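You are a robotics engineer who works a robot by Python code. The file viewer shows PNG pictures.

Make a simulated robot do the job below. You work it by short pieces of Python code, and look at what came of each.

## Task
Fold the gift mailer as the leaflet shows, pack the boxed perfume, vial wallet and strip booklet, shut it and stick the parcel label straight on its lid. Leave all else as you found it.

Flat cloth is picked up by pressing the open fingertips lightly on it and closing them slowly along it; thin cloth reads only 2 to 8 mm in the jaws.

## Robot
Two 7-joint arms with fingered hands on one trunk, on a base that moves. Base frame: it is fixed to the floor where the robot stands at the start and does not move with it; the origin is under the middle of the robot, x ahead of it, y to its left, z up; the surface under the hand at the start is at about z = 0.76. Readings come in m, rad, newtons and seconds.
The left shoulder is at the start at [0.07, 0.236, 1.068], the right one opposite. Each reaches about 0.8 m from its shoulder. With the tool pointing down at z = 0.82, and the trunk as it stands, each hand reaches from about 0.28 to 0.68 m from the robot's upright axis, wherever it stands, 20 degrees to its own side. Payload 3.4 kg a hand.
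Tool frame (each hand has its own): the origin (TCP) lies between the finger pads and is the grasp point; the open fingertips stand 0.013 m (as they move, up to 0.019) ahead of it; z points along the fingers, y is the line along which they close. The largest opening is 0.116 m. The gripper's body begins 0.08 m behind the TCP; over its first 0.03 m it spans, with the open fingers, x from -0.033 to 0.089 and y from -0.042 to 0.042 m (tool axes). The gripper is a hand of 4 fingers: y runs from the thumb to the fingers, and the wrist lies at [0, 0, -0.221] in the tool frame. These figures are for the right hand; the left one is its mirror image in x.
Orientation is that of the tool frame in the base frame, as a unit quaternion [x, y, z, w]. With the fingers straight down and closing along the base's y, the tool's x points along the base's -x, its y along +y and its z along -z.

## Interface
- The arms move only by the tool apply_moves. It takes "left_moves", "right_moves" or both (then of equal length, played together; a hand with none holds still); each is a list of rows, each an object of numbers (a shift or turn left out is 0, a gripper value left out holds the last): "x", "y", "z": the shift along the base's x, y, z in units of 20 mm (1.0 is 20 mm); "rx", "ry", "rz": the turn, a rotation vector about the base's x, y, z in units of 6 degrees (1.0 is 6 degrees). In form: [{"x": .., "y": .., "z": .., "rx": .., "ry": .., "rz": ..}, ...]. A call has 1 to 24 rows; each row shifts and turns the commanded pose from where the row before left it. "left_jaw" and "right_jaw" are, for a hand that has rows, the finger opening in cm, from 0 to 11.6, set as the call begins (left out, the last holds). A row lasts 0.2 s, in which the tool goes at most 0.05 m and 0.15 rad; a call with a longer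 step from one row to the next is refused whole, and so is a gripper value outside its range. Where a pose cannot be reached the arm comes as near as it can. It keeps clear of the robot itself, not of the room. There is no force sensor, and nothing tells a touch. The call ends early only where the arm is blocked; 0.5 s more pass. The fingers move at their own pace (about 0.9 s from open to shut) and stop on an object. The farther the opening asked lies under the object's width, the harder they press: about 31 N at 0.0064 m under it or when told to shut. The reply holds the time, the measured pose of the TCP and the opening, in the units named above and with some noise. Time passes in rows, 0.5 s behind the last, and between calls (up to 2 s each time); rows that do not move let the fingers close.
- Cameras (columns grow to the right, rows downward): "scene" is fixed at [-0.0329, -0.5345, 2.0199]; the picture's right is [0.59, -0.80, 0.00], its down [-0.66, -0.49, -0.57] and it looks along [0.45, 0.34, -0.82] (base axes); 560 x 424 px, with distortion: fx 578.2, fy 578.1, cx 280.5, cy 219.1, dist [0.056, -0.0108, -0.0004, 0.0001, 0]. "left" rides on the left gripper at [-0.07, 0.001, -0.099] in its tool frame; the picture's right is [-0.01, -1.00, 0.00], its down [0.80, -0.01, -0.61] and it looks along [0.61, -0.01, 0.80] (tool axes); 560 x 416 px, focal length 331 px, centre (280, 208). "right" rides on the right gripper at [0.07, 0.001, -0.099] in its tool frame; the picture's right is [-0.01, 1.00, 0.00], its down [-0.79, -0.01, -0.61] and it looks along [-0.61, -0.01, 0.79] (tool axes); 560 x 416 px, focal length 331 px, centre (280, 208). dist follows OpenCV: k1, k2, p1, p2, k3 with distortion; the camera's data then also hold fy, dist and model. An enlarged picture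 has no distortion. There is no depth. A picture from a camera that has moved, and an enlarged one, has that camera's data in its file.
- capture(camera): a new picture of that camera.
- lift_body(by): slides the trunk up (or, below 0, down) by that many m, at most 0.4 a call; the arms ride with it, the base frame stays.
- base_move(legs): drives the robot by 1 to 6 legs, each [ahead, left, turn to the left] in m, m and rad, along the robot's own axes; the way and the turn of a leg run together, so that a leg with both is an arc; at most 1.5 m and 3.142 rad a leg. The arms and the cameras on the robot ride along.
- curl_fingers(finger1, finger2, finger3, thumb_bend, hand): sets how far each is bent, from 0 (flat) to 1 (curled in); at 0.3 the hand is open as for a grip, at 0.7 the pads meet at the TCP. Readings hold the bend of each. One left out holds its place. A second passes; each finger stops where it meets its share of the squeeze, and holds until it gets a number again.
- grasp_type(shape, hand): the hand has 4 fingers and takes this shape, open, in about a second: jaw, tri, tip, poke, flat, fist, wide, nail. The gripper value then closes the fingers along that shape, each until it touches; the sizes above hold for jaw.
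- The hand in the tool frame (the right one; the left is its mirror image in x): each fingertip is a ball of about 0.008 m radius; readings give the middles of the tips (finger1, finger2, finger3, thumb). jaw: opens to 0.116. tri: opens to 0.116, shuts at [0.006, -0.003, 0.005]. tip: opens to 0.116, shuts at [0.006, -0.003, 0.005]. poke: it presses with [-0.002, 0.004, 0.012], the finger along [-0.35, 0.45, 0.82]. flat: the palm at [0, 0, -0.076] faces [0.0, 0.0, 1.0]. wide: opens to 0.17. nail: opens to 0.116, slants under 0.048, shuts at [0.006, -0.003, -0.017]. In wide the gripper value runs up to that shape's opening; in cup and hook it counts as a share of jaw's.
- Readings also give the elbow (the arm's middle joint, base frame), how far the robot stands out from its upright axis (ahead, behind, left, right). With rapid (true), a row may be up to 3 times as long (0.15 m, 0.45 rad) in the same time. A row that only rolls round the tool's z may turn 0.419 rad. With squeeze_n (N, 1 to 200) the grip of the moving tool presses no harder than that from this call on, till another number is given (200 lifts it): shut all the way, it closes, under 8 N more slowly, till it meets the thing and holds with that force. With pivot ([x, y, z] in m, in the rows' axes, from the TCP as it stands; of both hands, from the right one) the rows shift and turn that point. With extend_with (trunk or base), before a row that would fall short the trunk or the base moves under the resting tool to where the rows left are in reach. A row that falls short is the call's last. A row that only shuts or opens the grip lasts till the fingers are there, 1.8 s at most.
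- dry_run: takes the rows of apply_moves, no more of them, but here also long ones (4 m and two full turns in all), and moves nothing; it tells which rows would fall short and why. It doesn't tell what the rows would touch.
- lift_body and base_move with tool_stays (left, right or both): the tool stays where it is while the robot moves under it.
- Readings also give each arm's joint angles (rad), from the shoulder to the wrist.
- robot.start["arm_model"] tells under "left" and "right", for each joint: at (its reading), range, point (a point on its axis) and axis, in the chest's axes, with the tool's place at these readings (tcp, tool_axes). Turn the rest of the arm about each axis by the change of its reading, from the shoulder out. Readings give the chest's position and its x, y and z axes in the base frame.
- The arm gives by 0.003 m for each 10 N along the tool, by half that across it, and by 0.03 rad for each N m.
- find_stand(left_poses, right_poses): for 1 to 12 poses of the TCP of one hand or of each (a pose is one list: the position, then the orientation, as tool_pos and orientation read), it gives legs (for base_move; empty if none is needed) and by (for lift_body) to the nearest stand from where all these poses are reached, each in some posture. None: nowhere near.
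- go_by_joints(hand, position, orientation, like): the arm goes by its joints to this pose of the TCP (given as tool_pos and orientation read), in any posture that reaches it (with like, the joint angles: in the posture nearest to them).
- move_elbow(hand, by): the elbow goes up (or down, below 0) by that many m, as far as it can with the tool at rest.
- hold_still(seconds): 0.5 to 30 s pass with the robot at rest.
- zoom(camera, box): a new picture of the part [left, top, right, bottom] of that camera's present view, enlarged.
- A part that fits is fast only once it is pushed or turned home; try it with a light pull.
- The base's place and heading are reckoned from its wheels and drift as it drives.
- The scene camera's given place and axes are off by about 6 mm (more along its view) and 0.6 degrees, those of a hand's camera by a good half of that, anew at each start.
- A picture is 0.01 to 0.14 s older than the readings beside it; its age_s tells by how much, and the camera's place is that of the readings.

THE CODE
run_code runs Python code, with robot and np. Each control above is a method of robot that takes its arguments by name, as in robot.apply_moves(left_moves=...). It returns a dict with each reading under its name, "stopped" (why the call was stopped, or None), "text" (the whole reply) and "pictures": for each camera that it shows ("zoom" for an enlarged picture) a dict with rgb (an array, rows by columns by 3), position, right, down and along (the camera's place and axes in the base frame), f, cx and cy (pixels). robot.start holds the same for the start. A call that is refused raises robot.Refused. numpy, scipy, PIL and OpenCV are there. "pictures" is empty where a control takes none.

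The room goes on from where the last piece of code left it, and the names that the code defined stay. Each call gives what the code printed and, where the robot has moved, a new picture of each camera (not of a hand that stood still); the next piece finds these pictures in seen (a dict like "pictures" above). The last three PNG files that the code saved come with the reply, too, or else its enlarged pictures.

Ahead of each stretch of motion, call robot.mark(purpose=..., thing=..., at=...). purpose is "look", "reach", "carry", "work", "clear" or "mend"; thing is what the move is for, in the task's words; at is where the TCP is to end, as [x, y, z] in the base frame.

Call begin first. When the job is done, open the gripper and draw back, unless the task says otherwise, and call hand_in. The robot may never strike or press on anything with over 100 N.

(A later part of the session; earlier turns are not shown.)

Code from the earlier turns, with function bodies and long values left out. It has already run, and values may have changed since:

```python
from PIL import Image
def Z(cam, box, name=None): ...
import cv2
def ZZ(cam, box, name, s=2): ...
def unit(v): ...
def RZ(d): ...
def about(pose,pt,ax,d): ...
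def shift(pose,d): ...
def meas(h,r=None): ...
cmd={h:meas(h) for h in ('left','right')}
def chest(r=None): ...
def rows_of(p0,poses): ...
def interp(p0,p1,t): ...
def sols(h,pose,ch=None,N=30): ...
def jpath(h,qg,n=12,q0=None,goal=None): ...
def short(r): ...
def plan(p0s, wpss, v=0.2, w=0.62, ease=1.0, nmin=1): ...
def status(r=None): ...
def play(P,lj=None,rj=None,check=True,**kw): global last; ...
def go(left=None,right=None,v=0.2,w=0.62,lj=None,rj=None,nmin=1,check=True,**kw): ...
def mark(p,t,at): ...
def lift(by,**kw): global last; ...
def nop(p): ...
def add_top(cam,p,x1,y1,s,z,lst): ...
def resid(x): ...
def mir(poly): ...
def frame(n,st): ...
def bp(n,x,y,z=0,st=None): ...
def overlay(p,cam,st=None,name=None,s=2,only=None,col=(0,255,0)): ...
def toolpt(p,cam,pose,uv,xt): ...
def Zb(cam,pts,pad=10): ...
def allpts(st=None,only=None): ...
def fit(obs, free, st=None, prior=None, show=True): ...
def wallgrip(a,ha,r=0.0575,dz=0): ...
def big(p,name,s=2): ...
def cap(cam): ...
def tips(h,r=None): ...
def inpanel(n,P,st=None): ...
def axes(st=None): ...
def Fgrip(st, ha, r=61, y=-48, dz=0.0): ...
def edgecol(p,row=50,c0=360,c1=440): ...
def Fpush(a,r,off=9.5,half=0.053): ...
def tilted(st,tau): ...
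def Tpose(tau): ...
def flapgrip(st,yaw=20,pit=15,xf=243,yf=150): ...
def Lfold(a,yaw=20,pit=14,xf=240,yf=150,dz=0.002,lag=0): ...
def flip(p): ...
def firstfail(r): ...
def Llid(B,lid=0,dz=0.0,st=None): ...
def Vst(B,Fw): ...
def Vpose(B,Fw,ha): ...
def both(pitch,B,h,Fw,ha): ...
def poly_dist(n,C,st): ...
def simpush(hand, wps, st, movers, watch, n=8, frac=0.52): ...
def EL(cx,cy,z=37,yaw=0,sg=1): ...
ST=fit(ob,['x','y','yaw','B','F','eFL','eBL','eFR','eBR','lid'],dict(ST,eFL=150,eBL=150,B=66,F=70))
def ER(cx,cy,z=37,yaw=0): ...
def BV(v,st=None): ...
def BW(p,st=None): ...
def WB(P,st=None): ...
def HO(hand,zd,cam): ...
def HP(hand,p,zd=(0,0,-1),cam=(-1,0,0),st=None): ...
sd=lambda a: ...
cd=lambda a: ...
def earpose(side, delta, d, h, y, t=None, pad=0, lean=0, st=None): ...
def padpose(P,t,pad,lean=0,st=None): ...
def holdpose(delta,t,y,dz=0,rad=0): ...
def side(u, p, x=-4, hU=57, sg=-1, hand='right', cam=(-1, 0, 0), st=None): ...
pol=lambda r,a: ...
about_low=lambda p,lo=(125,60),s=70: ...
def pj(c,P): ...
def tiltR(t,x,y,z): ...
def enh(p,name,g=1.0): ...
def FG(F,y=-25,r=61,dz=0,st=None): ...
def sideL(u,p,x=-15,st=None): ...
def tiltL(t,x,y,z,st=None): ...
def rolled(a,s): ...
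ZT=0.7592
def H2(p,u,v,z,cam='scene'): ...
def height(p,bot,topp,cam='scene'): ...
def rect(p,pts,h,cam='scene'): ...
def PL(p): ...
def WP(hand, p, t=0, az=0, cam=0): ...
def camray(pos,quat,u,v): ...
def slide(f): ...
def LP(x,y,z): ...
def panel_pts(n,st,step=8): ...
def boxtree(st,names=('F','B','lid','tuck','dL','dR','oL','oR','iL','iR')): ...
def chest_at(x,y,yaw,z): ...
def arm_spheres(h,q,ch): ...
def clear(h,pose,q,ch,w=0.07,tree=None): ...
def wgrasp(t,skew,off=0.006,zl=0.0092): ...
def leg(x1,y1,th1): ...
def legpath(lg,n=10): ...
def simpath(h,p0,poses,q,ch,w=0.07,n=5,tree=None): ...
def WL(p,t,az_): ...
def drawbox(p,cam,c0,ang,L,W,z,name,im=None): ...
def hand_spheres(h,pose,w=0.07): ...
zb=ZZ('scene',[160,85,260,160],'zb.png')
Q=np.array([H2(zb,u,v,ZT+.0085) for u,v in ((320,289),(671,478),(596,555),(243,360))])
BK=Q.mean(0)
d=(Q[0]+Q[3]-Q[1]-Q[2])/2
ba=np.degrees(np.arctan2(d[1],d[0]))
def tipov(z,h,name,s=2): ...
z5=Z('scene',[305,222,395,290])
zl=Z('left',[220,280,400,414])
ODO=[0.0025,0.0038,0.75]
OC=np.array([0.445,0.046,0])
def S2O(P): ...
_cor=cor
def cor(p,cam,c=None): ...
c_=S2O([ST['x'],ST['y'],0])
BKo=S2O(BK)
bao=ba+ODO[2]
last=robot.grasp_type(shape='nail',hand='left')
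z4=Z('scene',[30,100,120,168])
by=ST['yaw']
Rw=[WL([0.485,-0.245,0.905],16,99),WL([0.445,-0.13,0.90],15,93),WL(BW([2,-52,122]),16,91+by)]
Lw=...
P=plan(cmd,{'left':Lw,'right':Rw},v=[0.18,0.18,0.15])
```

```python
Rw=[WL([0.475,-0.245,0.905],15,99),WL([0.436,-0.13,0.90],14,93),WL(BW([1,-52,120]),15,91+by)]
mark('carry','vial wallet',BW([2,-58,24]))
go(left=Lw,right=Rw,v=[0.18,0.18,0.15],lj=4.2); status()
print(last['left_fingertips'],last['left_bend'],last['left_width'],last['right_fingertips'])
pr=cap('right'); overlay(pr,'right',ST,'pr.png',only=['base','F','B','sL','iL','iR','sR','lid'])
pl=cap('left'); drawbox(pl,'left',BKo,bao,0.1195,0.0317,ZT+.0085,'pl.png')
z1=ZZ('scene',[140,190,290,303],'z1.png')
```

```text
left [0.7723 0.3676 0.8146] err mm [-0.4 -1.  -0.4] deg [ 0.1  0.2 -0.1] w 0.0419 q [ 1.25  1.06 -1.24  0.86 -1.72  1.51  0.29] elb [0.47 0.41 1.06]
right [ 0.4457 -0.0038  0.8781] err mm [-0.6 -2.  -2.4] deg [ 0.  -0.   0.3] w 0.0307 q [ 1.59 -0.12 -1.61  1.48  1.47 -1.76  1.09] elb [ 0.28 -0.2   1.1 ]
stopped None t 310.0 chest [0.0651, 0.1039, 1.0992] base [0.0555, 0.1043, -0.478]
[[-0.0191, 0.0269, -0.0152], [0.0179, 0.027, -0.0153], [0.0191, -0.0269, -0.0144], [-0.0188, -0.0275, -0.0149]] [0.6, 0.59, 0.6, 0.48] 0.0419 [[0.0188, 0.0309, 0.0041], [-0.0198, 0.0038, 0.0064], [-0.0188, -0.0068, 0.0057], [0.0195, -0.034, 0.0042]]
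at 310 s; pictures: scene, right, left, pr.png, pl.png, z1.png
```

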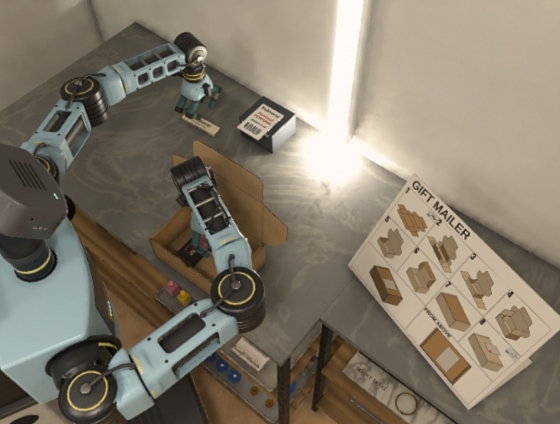

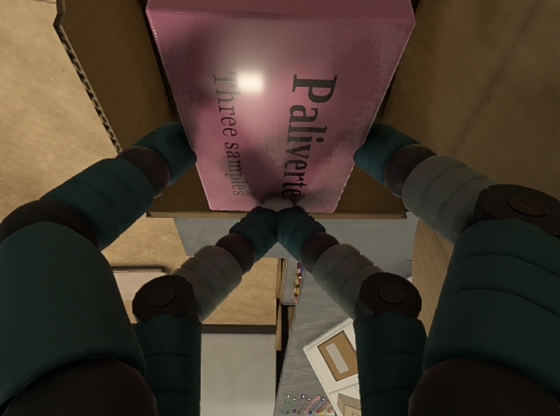

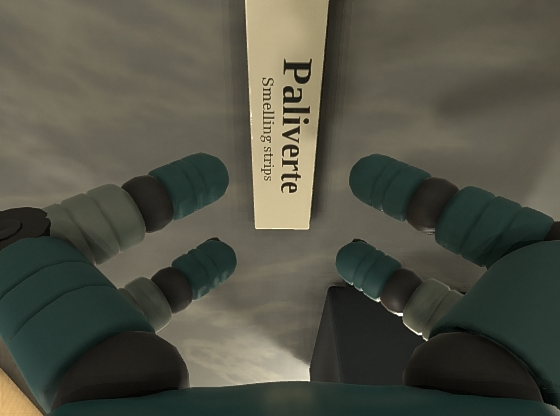

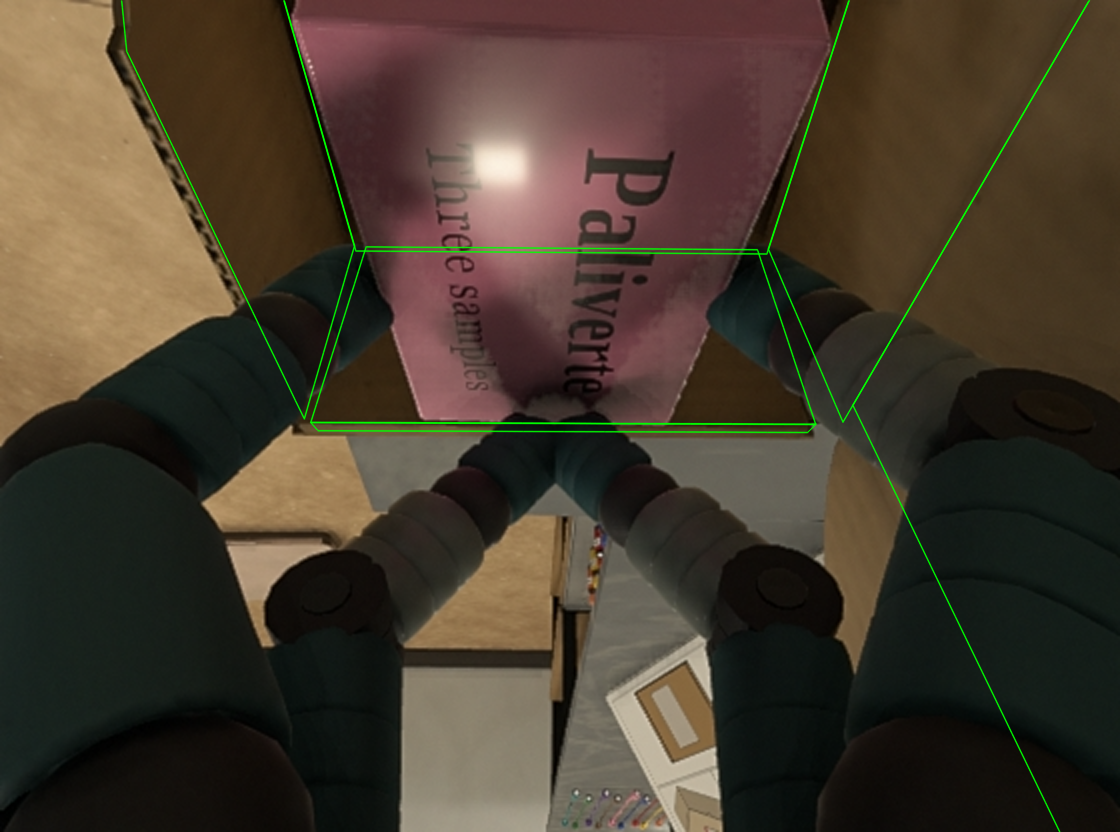

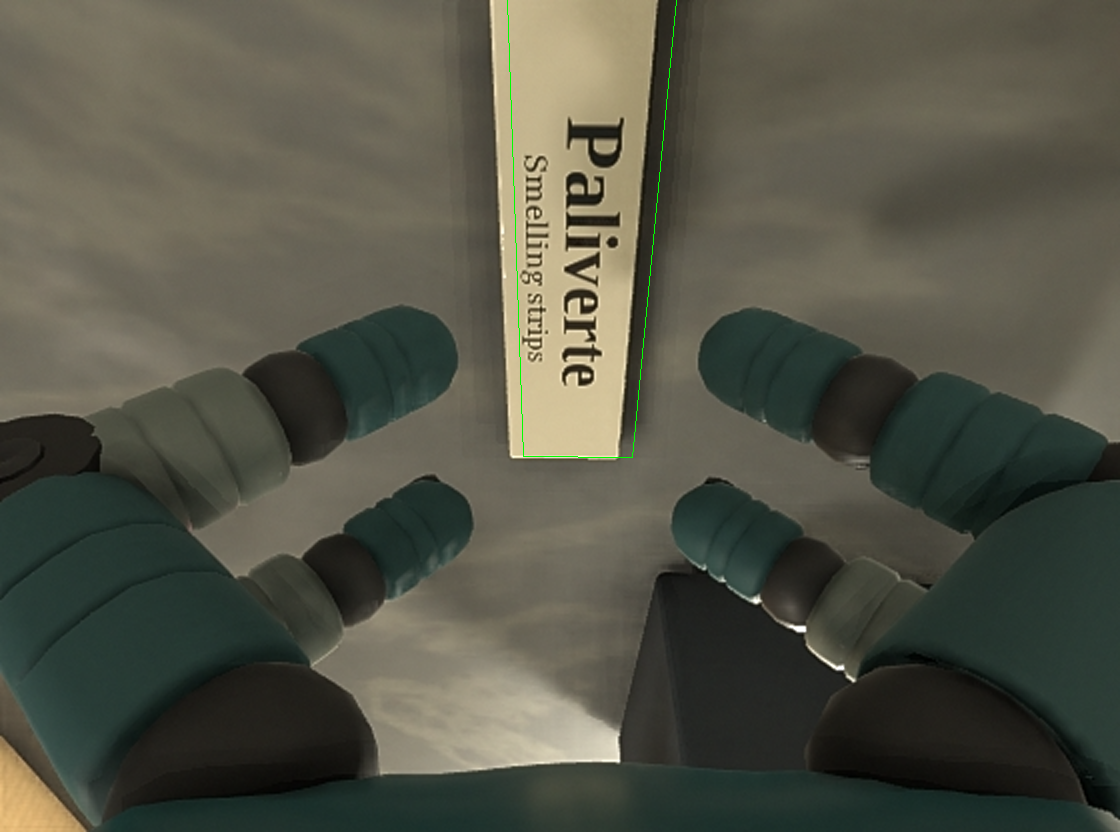

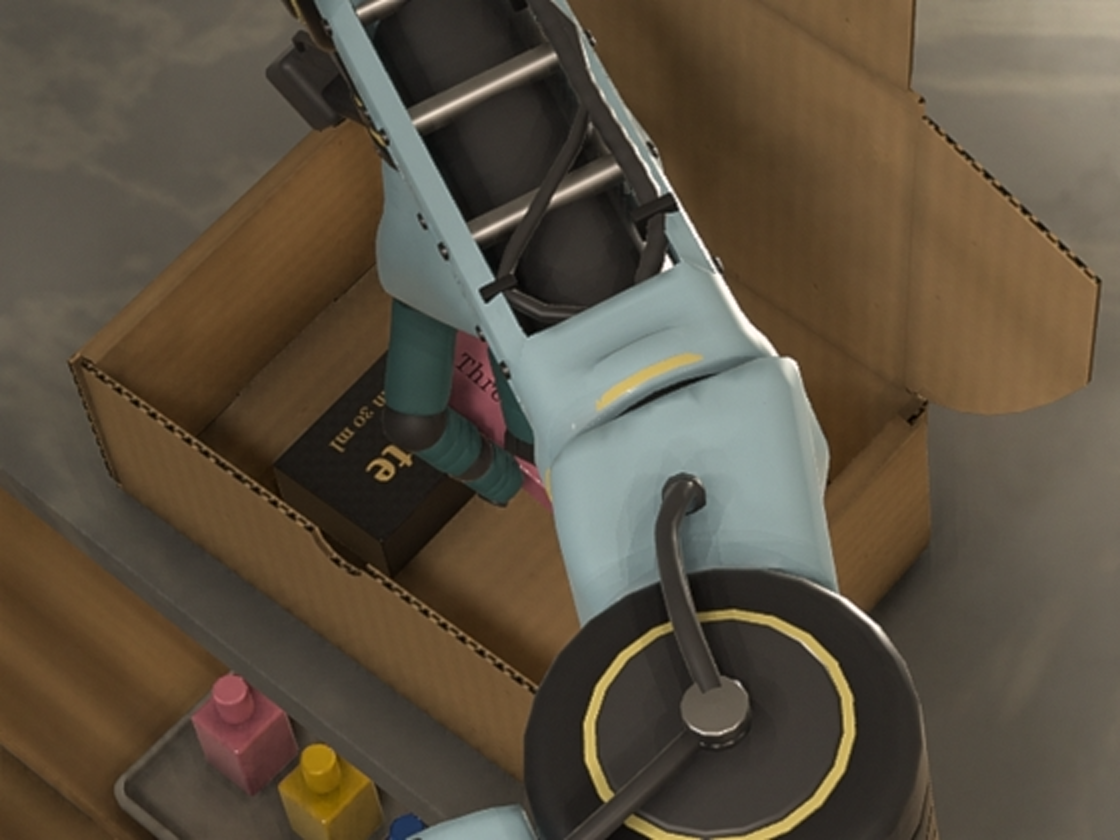

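```python
Q=np.array([H2(pl,u,v,ZT+.0085,'left') for u,v in ((511,458),(618,459),(657,0),(490,0))]); print(Q.round(4))
mid=(Q[0]+Q[1])/2; dv=unit((Q[2]+Q[3])/2-mid); bao=np.degrees(np.arctan2(dv[1],dv[0])); BKo=mid+dv*0.0597; print(BKo,bao)
gB=WP('left',[BKo[0]+0.0004,BKo[1]+0.001,ZT-0.0062],0,0,bao)
pW=WL(BW([-1,-56,24.2]),24.5,90.5+by)
Rw=[WL(BW([-1,-55,45]),24,90.5+by),pW]; Lw=[shift(gB,[0,0,0.014]),gB]
mark('carry','vial wallet',pW[0])
go(left=Lw,right=Rw,v=[0.11,0.05]); status()
print(np.round(tips('left'),4),last['left_fingertips']); print(np.round(tips('right'),4))
```

```text
[[0.7587 0.3136 0.7677]
 [0.79   0.3147 0.7677]
 [0.7857 0.4286 0.7677]
 [0.7543 0.4271 0.7677]]
[0.7721 0.3738 0.7677] 92.1894060683535
left [0.7724 0.3739 0.7536] err mm [-0.1 -0.9  0.6] deg [0.1 0.1 0.1] w 0.0411 q [ 1.15  1.   -1.25  0.74 -1.7   1.38  0.23] elb [0.47 0.4  1.04]
right [ 0.4421 -0.0074  0.7854] err mm [-2.2 -1.6  0.7] deg [ 0.  -0.1  0.1] w 0.0312 q [ 1.47 -0.26 -1.84  1.32  1.35 -1.7   1.13] elb [ 0.29 -0.17  1.06]
stopped None t 311.9 chest [0.065, 0.1036, 1.0993] base [0.0556, 0.1043, -0.478]
[[0.7448 0.3919 0.7689]
 [0.7462 0.3549 0.7689]
 [0.8001 0.3559 0.7679]
 [0.7992 0.3938 0.7685]] [[-0.0191, 0.0269, -0.0152], [0.0179, 0.027, -0.0153], [0.0191, -0.0269, -0.0144], [-0.0188, -0.0275, -0.0149]]
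[[ 0.4729  0.0083  0.7739]
 [ 0.4461 -0.028   0.7878]
 [ 0.4355 -0.0269  0.788 ]
 [ 0.4083  0.008   0.7744]]
at 312 s; pictures: scene, right, left
```

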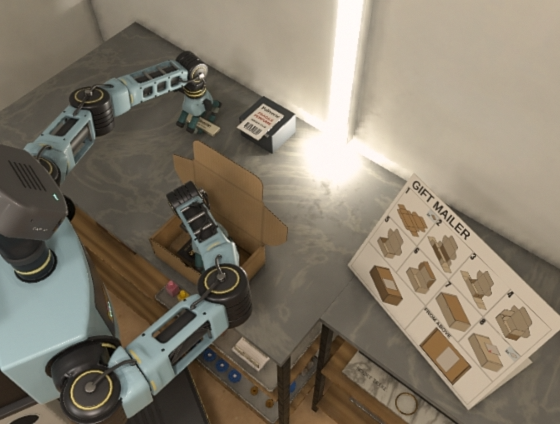

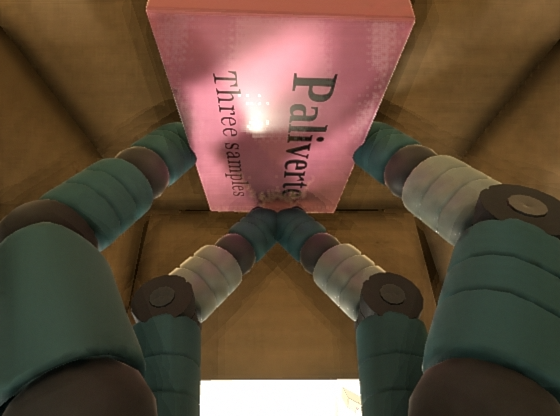

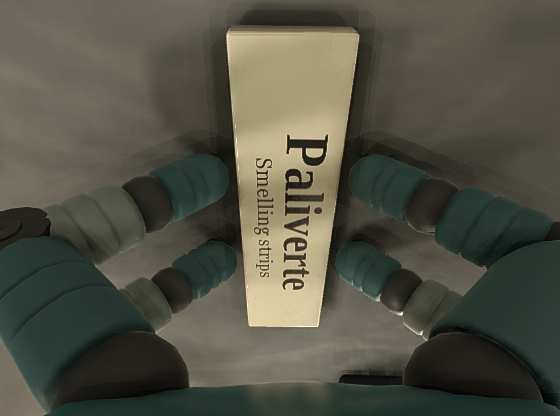

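```python
gB2=shift(gB,[0,0,-0.0016]); pW2=shift(pW,[0,0,-0.001])
mark('clear','vial wallet',pW[0])
play({'left':[gB2]*5,'right':[pW2]*5},rj=6.8); status()
print(np.round(tips('left'),4),last['left_fingertips']); print(last['right_fingertips'])
zl=ZZ('left',[160,130,420,323],'zl.png')
z4=ZZ('scene',[165,95,235,148],'z4.png')
```

```text
left [0.7721 0.3738 0.7537] err mm [-0.4 -1.   2.3] deg [0.1 0.1 0.1] w 0.042 q [ 1.15  1.   -1.25  0.73 -1.7   1.38  0.22] elb [0.47 0.4  1.04]
right [ 0.443  -0.007   0.7847] err mm [-1.3 -1.2  1. ] deg [ 0.  -0.1 -0. ] w 0.0706 q [ 1.47 -0.26 -1.84  1.32  1.35 -1.7   1.13] elb [ 0.29 -0.17  1.07]
stopped None t 313.6 chest [0.0649, 0.102, 1.1002] base [0.0555, 0.1043, -0.478]
[[0.7445 0.3918 0.769 ]
 [0.7459 0.3548 0.769 ]
 [0.7998 0.3558 0.768 ]
 [0.7989 0.3937 0.7686]] [[-0.0191, 0.0269, -0.0152], [0.0179, 0.027, -0.0153], [0.0191, -0.0269, -0.0144], [-0.0188, -0.0275, -0.0149]]
[[0.0189, 0.042, 0.0042], [-0.0189, 0.0408, 0.0051], [-0.0184, -0.0415, 0.003], [0.0181, -0.0446, 0.0048]]
at 314 s; pictures: scene, right, zl.png, z4.png
```

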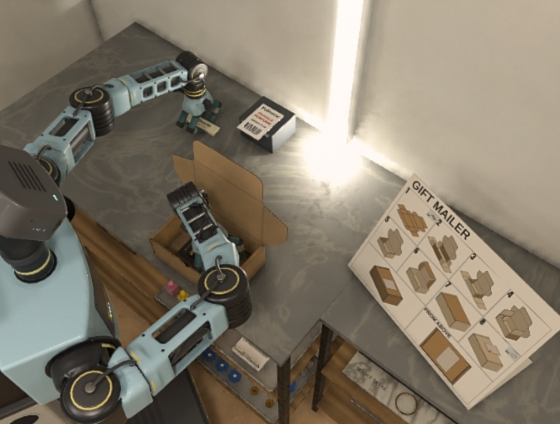

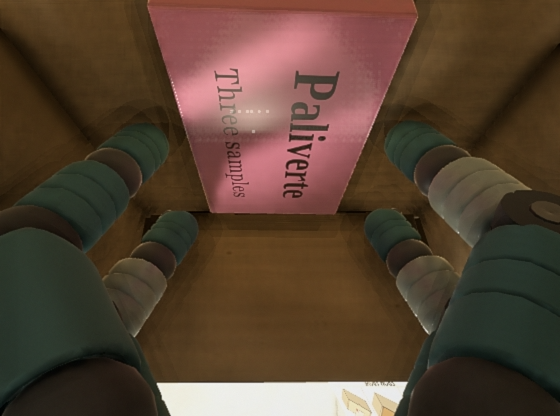

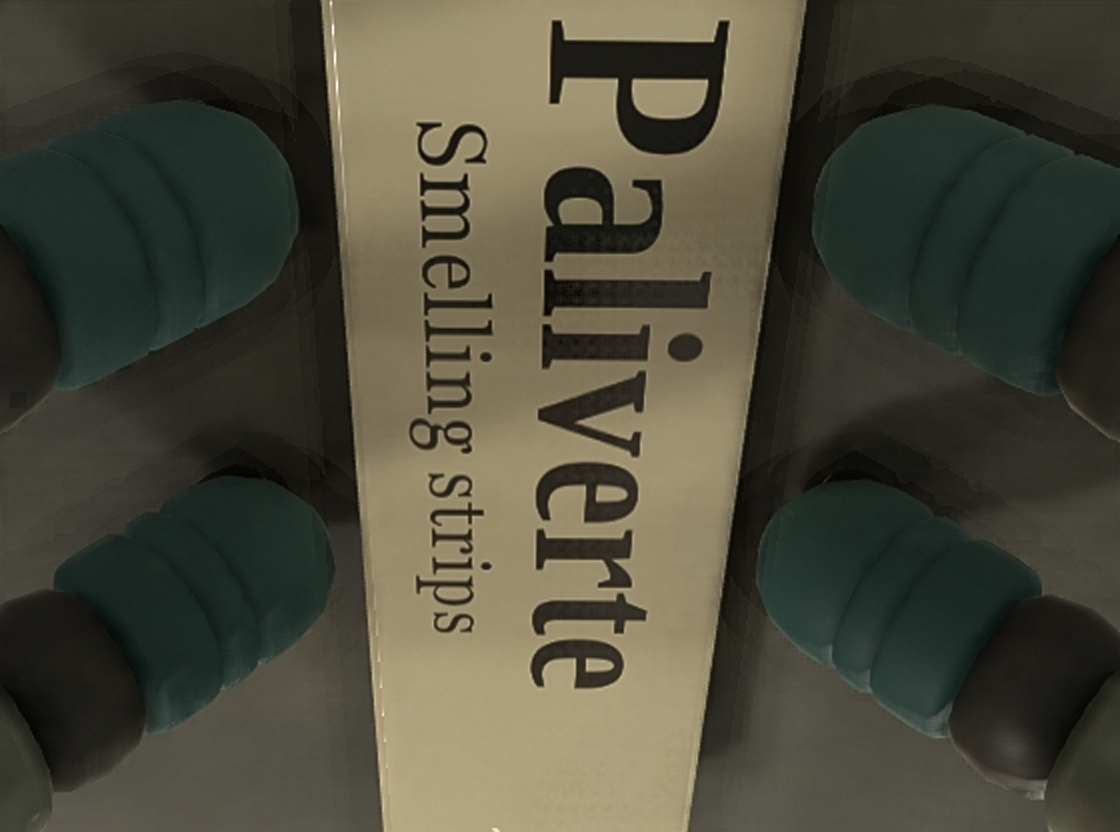

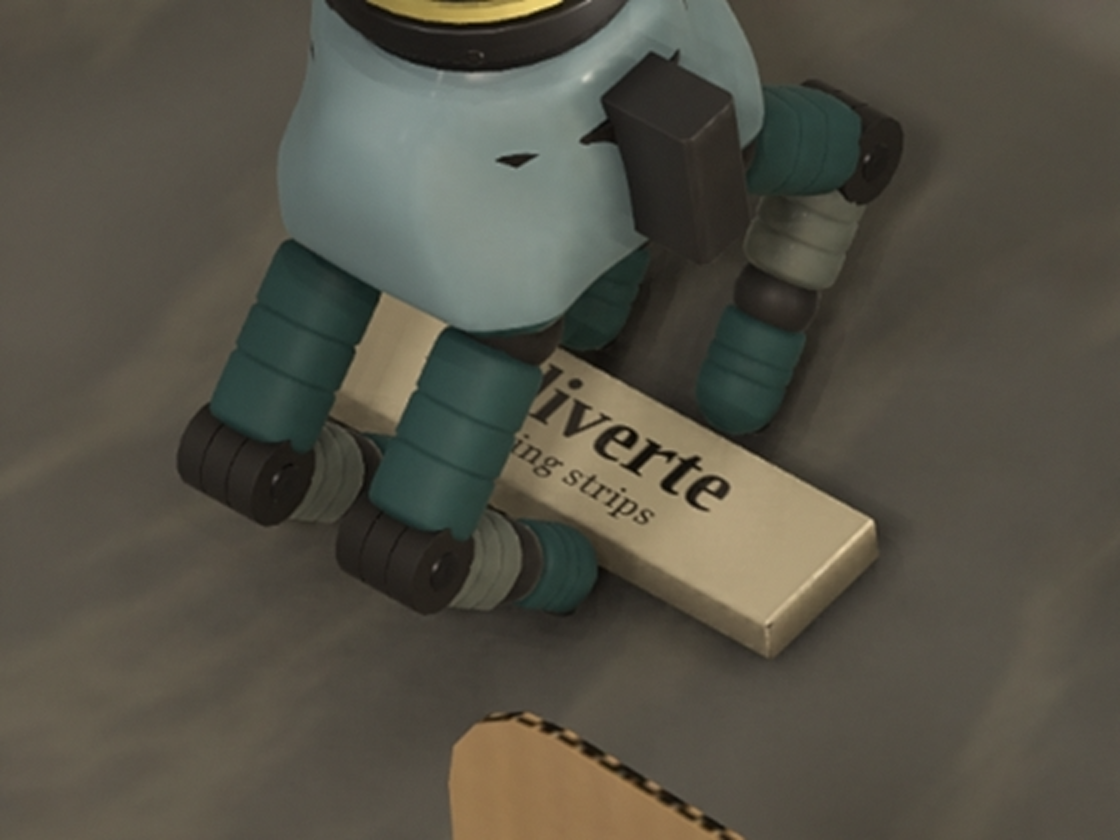

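```python
Rw=[WL(BW([-3,-50,70]),21,91+by),WL(BW([-8,-52,118]),14,96+by),WP('right',[0.425,-0.11,0.91],0,0,135),WP('right',[0.42,-0.22,0.94],0,0,180)]
simpath('right',cmd['right'],Rw,np.array(last['right_joint angles']),chest(),0.075)
P=plan(cmd,{'right':Rw},v=[0.12,0.15,0.2,0.2],w=0.72); P['left']=[gB2]*len(P['right']); print(len(P['right']))
mark('reach','strip booklet',gB2[0])
play(P,lj=0,squeeze_n=10); status(); print(np.round(tips('left'),4),last['left_fingertips'])
zl=ZZ('left',[160,130,420,323],'zl.png')
z4=ZZ('scene',[165,95,235,148],'z4.png')
z1=ZZ('scene',[140,190,290,303],'z1.png')
```

```text
[0.442 0.    0.83 ] err 0.000 [ 1.54 -0.22 -1.74  1.38  1.41 -1.74  1.12] {'leaf': 0.257, 'box': 0.005, 'wall': 0.469, 'table': 0.013} [ 0.29 -0.18  1.09]
[ 0.437 -0.002  0.878] err 0.000 [ 1.59 -0.1  -1.61  1.53  1.47 -1.74  1.04] {'leaf': 0.273, 'box': 0.013, 'wall': 0.472, 'table': 0.058} [ 0.28 -0.21  1.11]
[ 0.425 -0.11   0.91 ] err 0.000 [ 1.57  0.39 -1.48  1.77  1.59 -1.66  0.12] {'leaf': 0.254, 'box': 0.019, 'wall': 0.477, 'table': 0.099} [ 0.22 -0.33  1.1 ]
[ 0.42 -0.22  0.94] err 0.000 [ 1.6   0.65 -1.42  1.74  1.62 -1.73 -0.94] {'leaf': 0.233, 'box': 0.055, 'wall': 0.497, 'table': 0.127} [ 0.16 -0.37  1.11]
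16
left [0.7723 0.3736 0.7515] err mm [-0.2 -1.2  0.1] deg [0.2 0.2 0.1] w 0.0284 q [ 1.15  1.   -1.26  0.73 -1.69  1.37  0.22] elb [0.47 0.4  1.04]
right [ 0.4179 -0.2202  0.9398] err mm [-2.1 -0.2 -0.2] deg [ 0.3 -0.  -0.2] w 0.0497 q [ 1.61  0.66 -1.43  1.77  1.64 -1.72 -0.93] elb [ 0.16 -0.37  1.11]
stopped None t 317.3 chest [0.0657, 0.1023, 1.0996] base [0.0555, 0.1043, -0.478]
[[0.7499 0.3921 0.7694]
 [0.7523 0.354  0.7698]
 [0.7947 0.3555 0.7701]
 [0.7933 0.3928 0.7693]] [[-0.0194, 0.0217, -0.0178], [0.0187, 0.0208, -0.0183], [0.0189, -0.0216, -0.0187], [-0.0184, -0.0217, -0.0178]]
at 317 s; pictures: scene, right, left, zl.png, z4.png, z1.png
```

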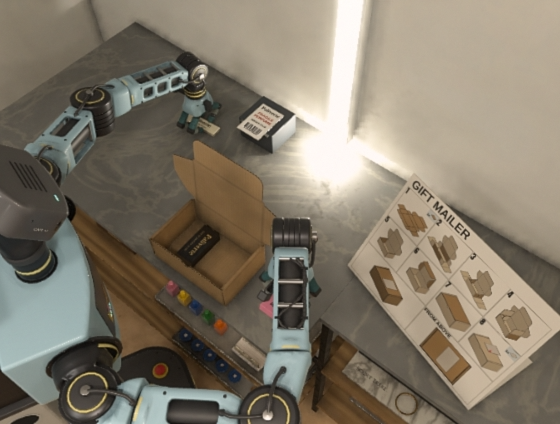

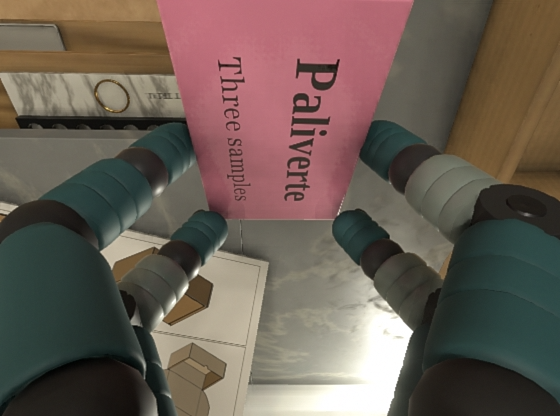

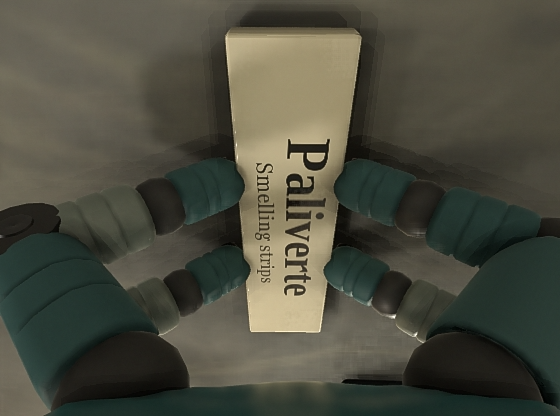

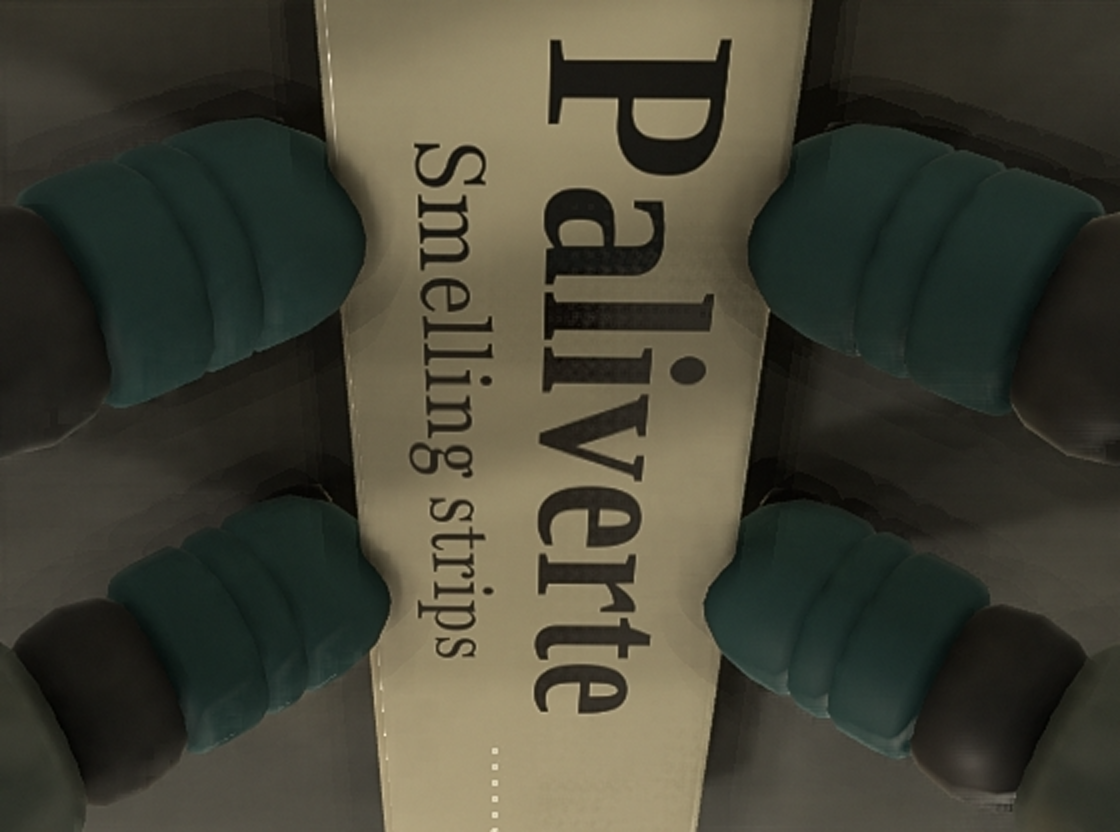

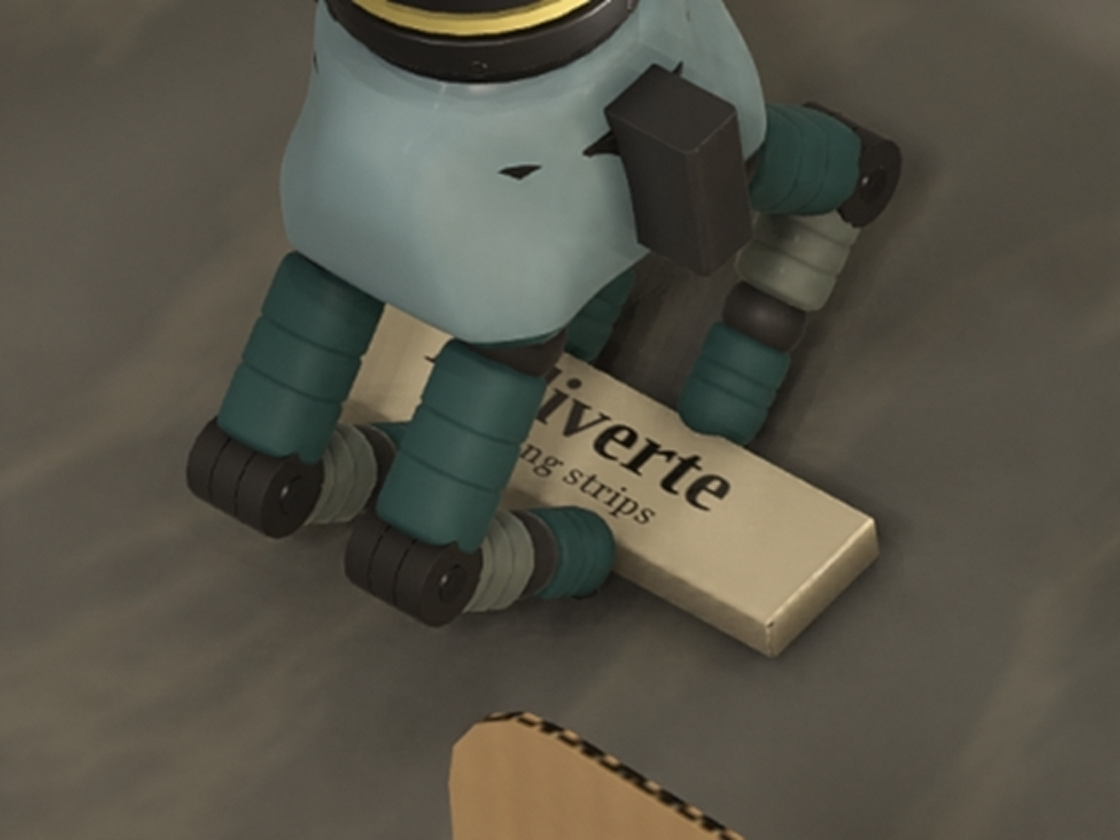

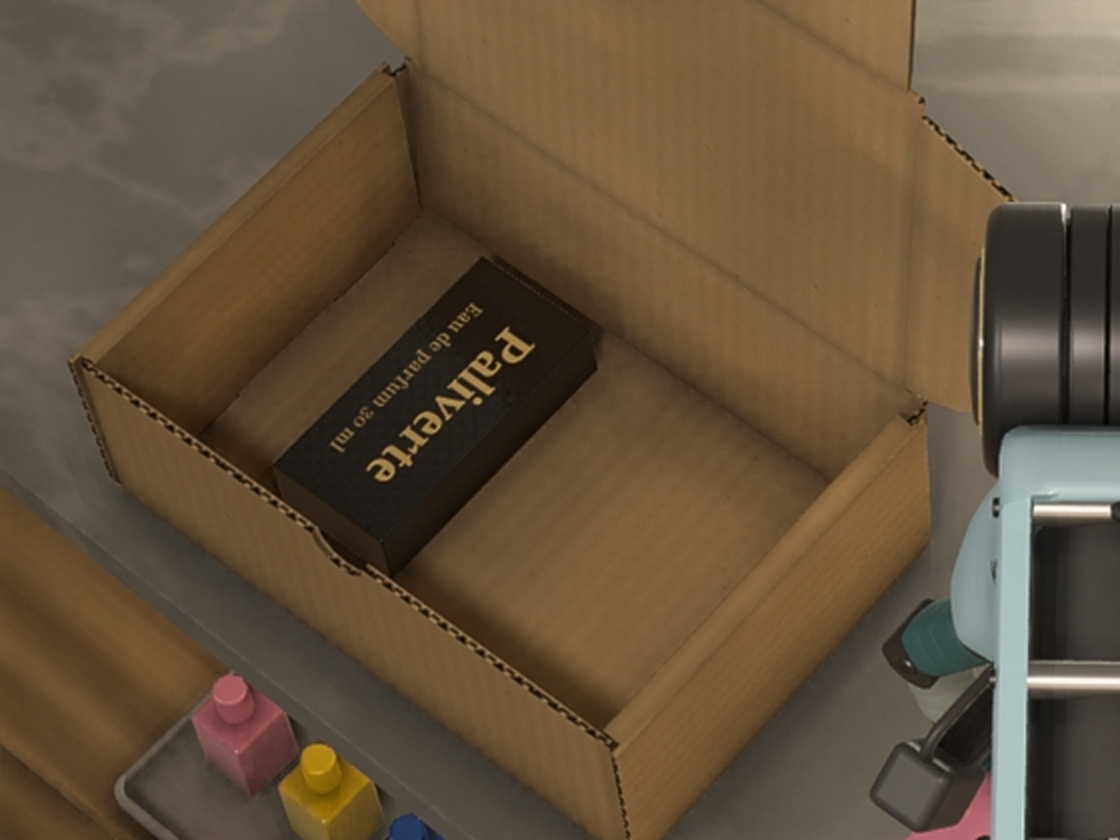

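```python
print(last['text'])
pr=cap('right'); big(pr,'pr.png'); z5=ZZ('scene',[245,255,335,323],'z5.png')
```

```text
clock: 317.3
left_tool_pos: [0.7723, 0.3736, 0.7515]
left_orientation: [0.721, -0.693, -0.002, 0.0]
left_width: 0.0284
left_shape: nail
left_bend: [0.65, 0.65, 0.65, 0.48]
left_fingertips: [[-0.0194, 0.0217, -0.0178], [0.0187, 0.0208, -0.0183], [0.0189, -0.0216, -0.0187], [-0.0184, -0.0217, -0.0178]]
left_joint angles: [1.152, 0.995, -1.258, 0.726, -1.688, 1.374, 0.22]
left_elbow: [0.4731, 0.3986, 1.0372]
right_tool_pos: [0.4179, -0.2202, 0.9398]
right_orientation: [0.002, 1.0, 0.003, 0.0]
right_width: 0.0497
right_shape: jaw
right_bend: [0.53, 0.56, 0.55, 0.51]
right_fingertips: [[0.0179, 0.0332, 0.0047], [-0.0185, 0.0277, 0.0038], [-0.0188, -0.0291, 0.0031], [0.0175, -0.0351, 0.0052]]
right_joint angles: [1.613, 0.663, -1.429, 1.768, 1.639, -1.723, -0.929]
right_elbow: [0.1573, -0.3745, 1.1134]
left joints allow a turn about the tool's z of: [3.142, -2.793]
right joints allow a turn about the tool's z of: [3.84, -1.92]
trunk travel left (down, up): [-0.605, 0.335]
robot x, y, heading: [0.0555, 0.1043, -0.478]
stands out: [0.587, 0.263, 0.653, 0.447]
chest position: [0.0657, 0.1023, 1.0996]
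chest axes: [[0.8899, -0.4562, -0.0029], [0.4562, 0.8899, -0.001], [0.003, -0.0004, 1.0]]
at 317 s; pictures: pr.png, z5.png
```

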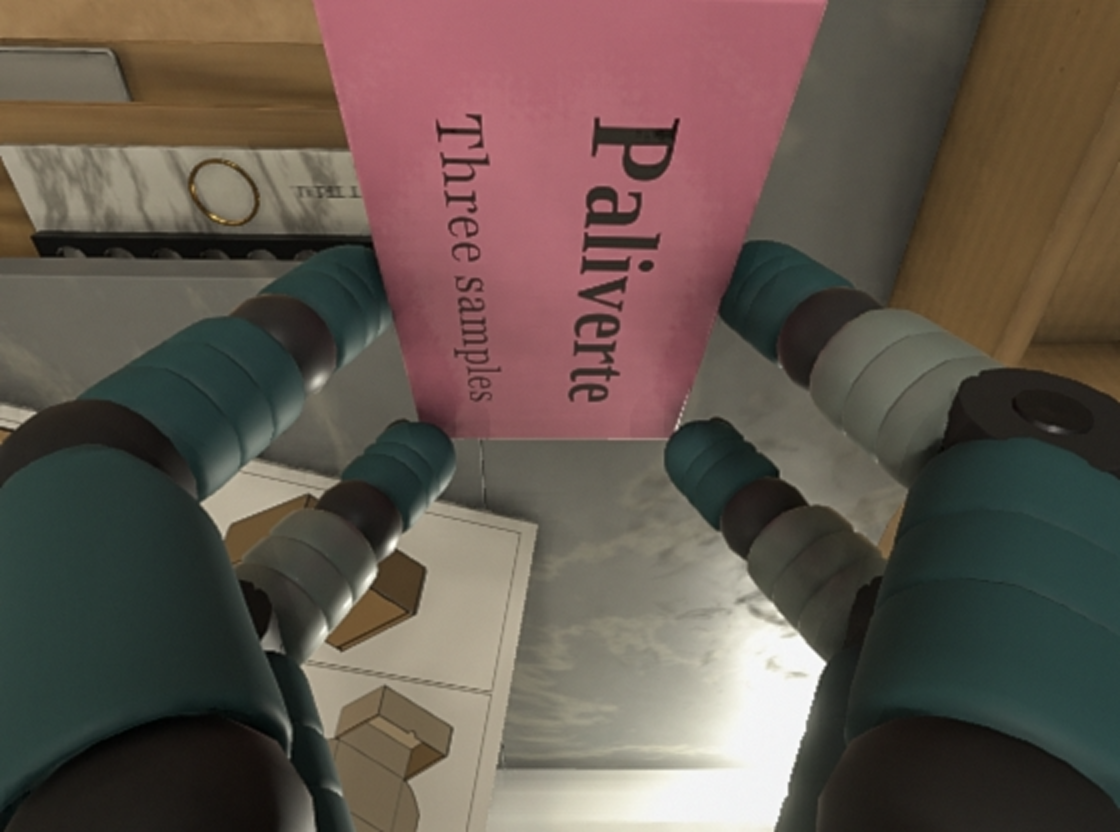

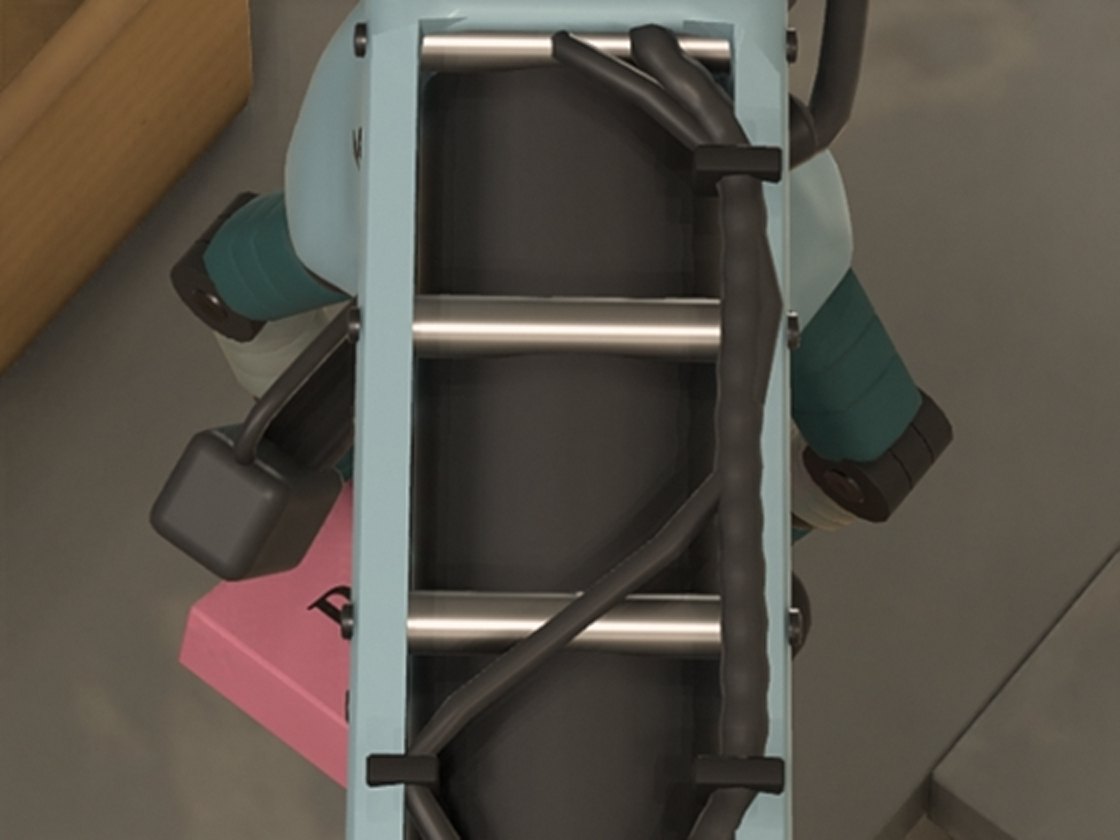

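```python
Rw=[WP('right',[0.428,-0.11,0.915],0,0,135),WL(BW([-4,-52,122]),14,94+by),WL(BW([0,-55,45]),24,90.5+by),WL(BW([0,-56,24.4]),24.5,90.5+by)]
P=plan(cmd,{'right':Rw},v=[0.2,0.2,0.12,0.05],w=0.72); n=len(P['right']); print(n)
zs_=np.minimum(np.cumsum([0.003,0.006]+[0.008]*(n-2)),0.06)
P['left']=[shift(gB2,[0,0,z]) for z in zs_]
mark('mend','vial wallet',Rw[-1][0])
play(P,lj=0,rj=0); status(); print(last['left_fingertips'],np.round(tips('right'),4))
```

```text
17
left [0.773  0.374  0.8124] err mm [ 0.5 -0.8  1. ] deg [0.2 0.2 0.1] w 0.0284 q [ 1.25  1.08 -1.24  0.86 -1.72  1.51  0.28] elb [0.47 0.41 1.06]
right [ 0.4425 -0.0067  0.7846] err mm [-2.8 -0.9 -0.3] deg [-0.1 -0.2 -0.2] w 0.0421 q [ 1.48 -0.26 -1.84  1.32  1.35 -1.7   1.14] elb [ 0.29 -0.17  1.07]
stopped None t 322.0 chest [0.0662, 0.1036, 1.0993] base [0.0556, 0.1043, -0.478]
[[-0.0194, 0.0217, -0.0178], [0.0187, 0.0208, -0.0183], [0.0189, -0.0216, -0.0187], [-0.0184, -0.0217, -0.0178]] [[ 0.4751  0.0091  0.7734]
 [ 0.4554 -0.0243  0.7926]
 [ 0.4293 -0.025   0.7913]
 [ 0.4097  0.0077  0.7734]]
at 322 s; pictures: scene, right, left
```

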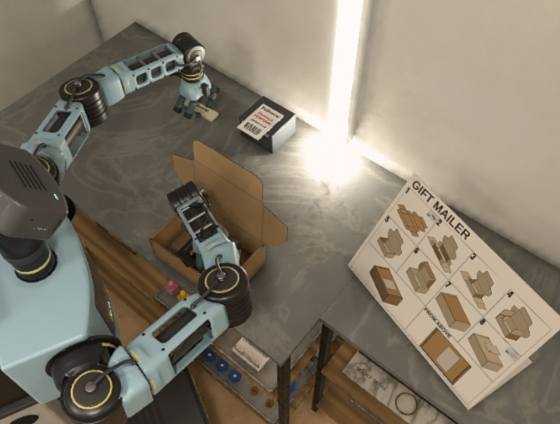

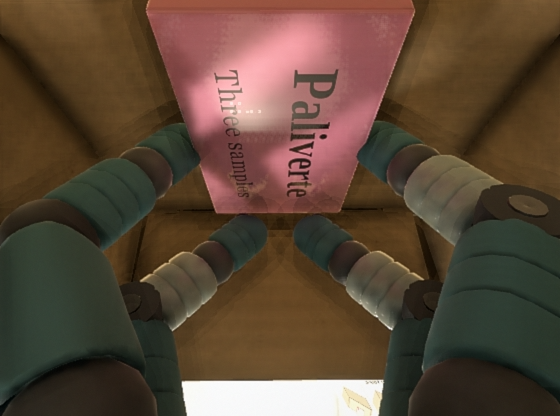

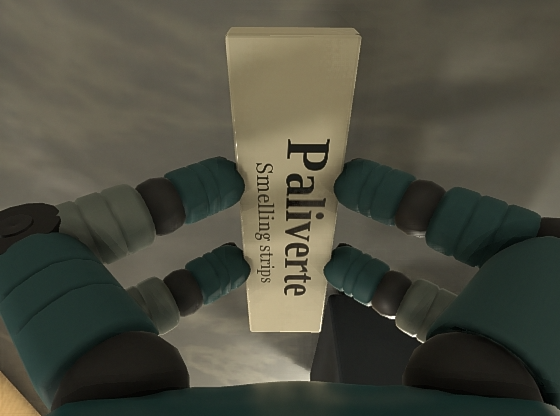

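```python
Rw=[WL(BW([-3,-50,70]),21,91+by)]
P=plan(cmd,{'right':Rw},v=0.1); P['right']=[cmd['right']]*4+P['right']
mark('clear','vial wallet',Rw[-1][0])
play(P,rj=6.8); status(); print(last['right_fingertips'])
```

```text
left [0.773  0.3739 0.8126] err mm [ 0.5 -0.9  1.2] deg [0.2 0.2 0.1] w 0.0284 q [ 1.26  1.08 -1.24  0.86 -1.72  1.52  0.28] elb [0.47 0.42 1.06]
right [ 0.4408 -0.001   0.8307] err mm [-1.5 -1.2  0.2] deg [-0.3  0.1 -0.1] w 0.0515 q [ 1.57 -0.21 -1.75  1.41  1.44 -1.73  1.13] elb [ 0.29 -0.18  1.09]
stopped None t 325.1 chest [0.0655, 0.1037, 1.0948] base [0.0555, 0.1043, -0.478]
[[0.0194, 0.0324, 0.0048], [-0.019, 0.0298, 0.0041], [-0.0192, -0.0303, 0.0048], [0.0194, -0.0371, 0.0054]]
at 325 s; pictures: scene, right
```

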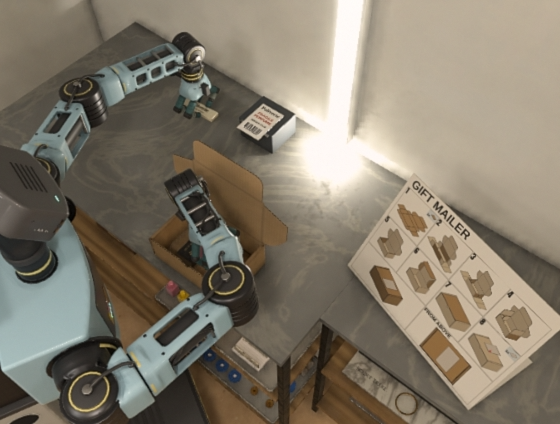

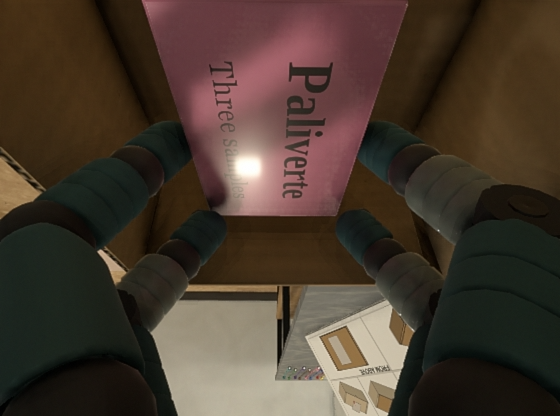

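```python
r=robot.capture(camera='right'); print(r['text'][:1500]); big(r['pictures']['right'],'pr.png');
```

```text
taken
at 325 s; pictures: pr.png
```

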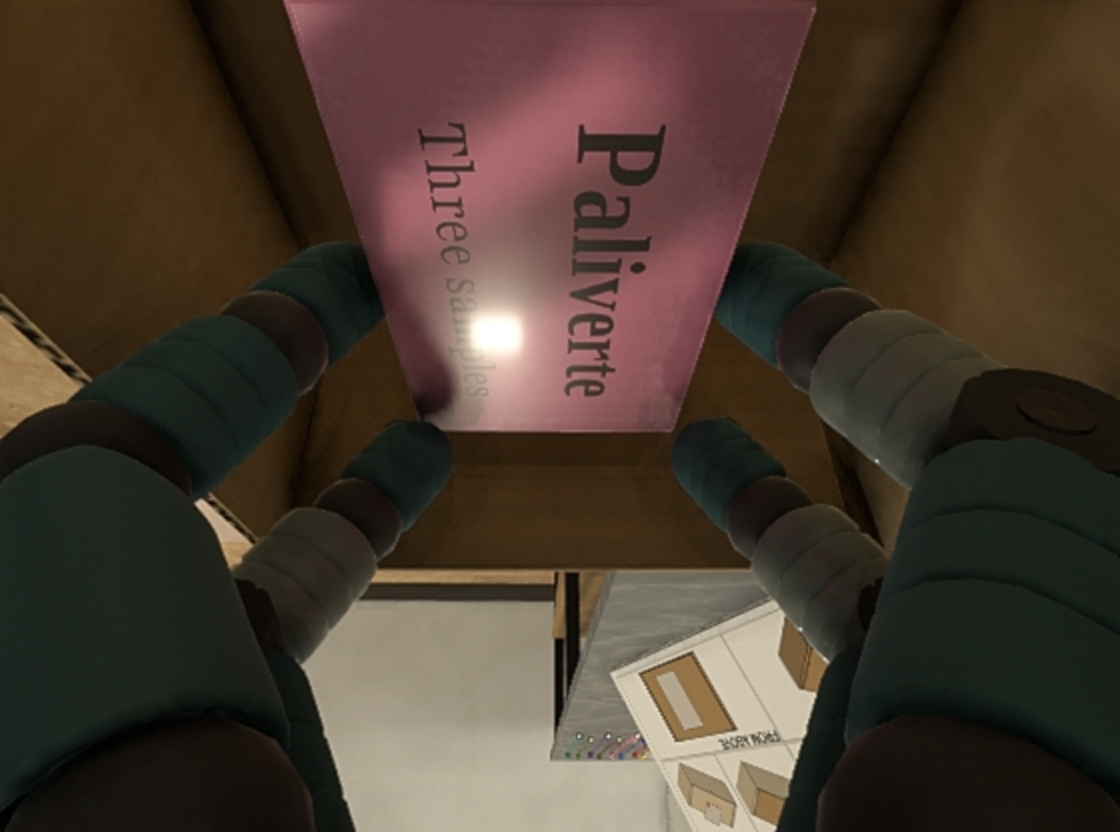

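```python
mark('mend','vial wallet',BW([0,-56,24.4]))
go(right=[WL(BW([0,-55,40]),24,90.5+by),WL(BW([0,-56,24.4]),24.5,90.5+by)],v=[0.1,0.05]); print(last['right_width'],last['right_fingertips'])
play({'right':[cmd['right']]*4},rj=7.2,squeeze_n=30); status(); print(last['right_fingertips'],last['left_fingertips'])
```

```text
0.0515 [[0.0194, 0.0324, 0.0048], [-0.019, 0.0298, 0.0041], [-0.0192, -0.0303, 0.0048], [0.0194, -0.0371, 0.0054]]
left [0.773  0.374  0.8125] err mm [ 0.5 -0.8  1.1] deg [0.2 0.2 0.1] w 0.0284 q [ 1.26  1.08 -1.24  0.86 -1.72  1.52  0.28] elb [0.47 0.42 1.06]
right [ 0.4448 -0.0066  0.7841] err mm [-0.5 -0.8 -0.8] deg [-0.2  0.1 -0.1] w 0.0717 q [ 1.49 -0.27 -1.85  1.31  1.37 -1.69  1.13] elb [ 0.29 -0.17  1.07]
stopped None t 327.9 chest [0.0656, 0.1038, 1.0948] base [0.0555, 0.1043, -0.478]
[[0.0186, 0.0443, 0.0034], [-0.0193, 0.0435, 0.0033], [-0.0192, -0.0431, 0.0044], [0.0186, -0.0446, 0.0048]] [[-0.0194, 0.0217, -0.0178], [0.0187, 0.0208, -0.0183], [0.0189, -0.0216, -0.0187], [-0.0184, -0.0217, -0.0178]]
at 328 s; pictures: scene, right
```

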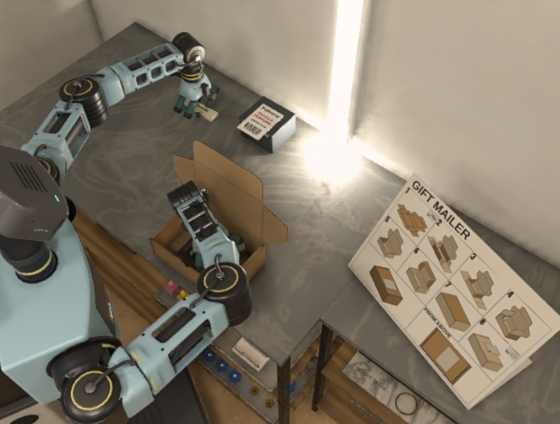

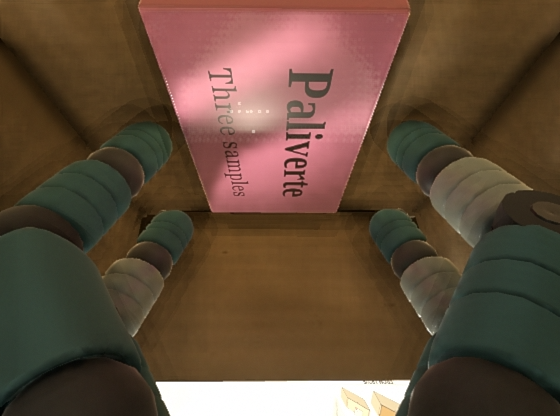

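```python
mark('clear','vial wallet',[0.42,-0.22,0.94])
go(right=[WL(BW([-1,-54,50]),23,90.5+by)],v=0.08); print(last['right_width'],last['right_fingertips'])
```

```text
0.0717 [[0.0186, 0.0443, 0.0034], [-0.0193, 0.0435, 0.0033], [-0.0192, -0.0431, 0.0044], [0.0186, -0.0446, 0.0048]]
at 329 s; pictures: scene, right
```

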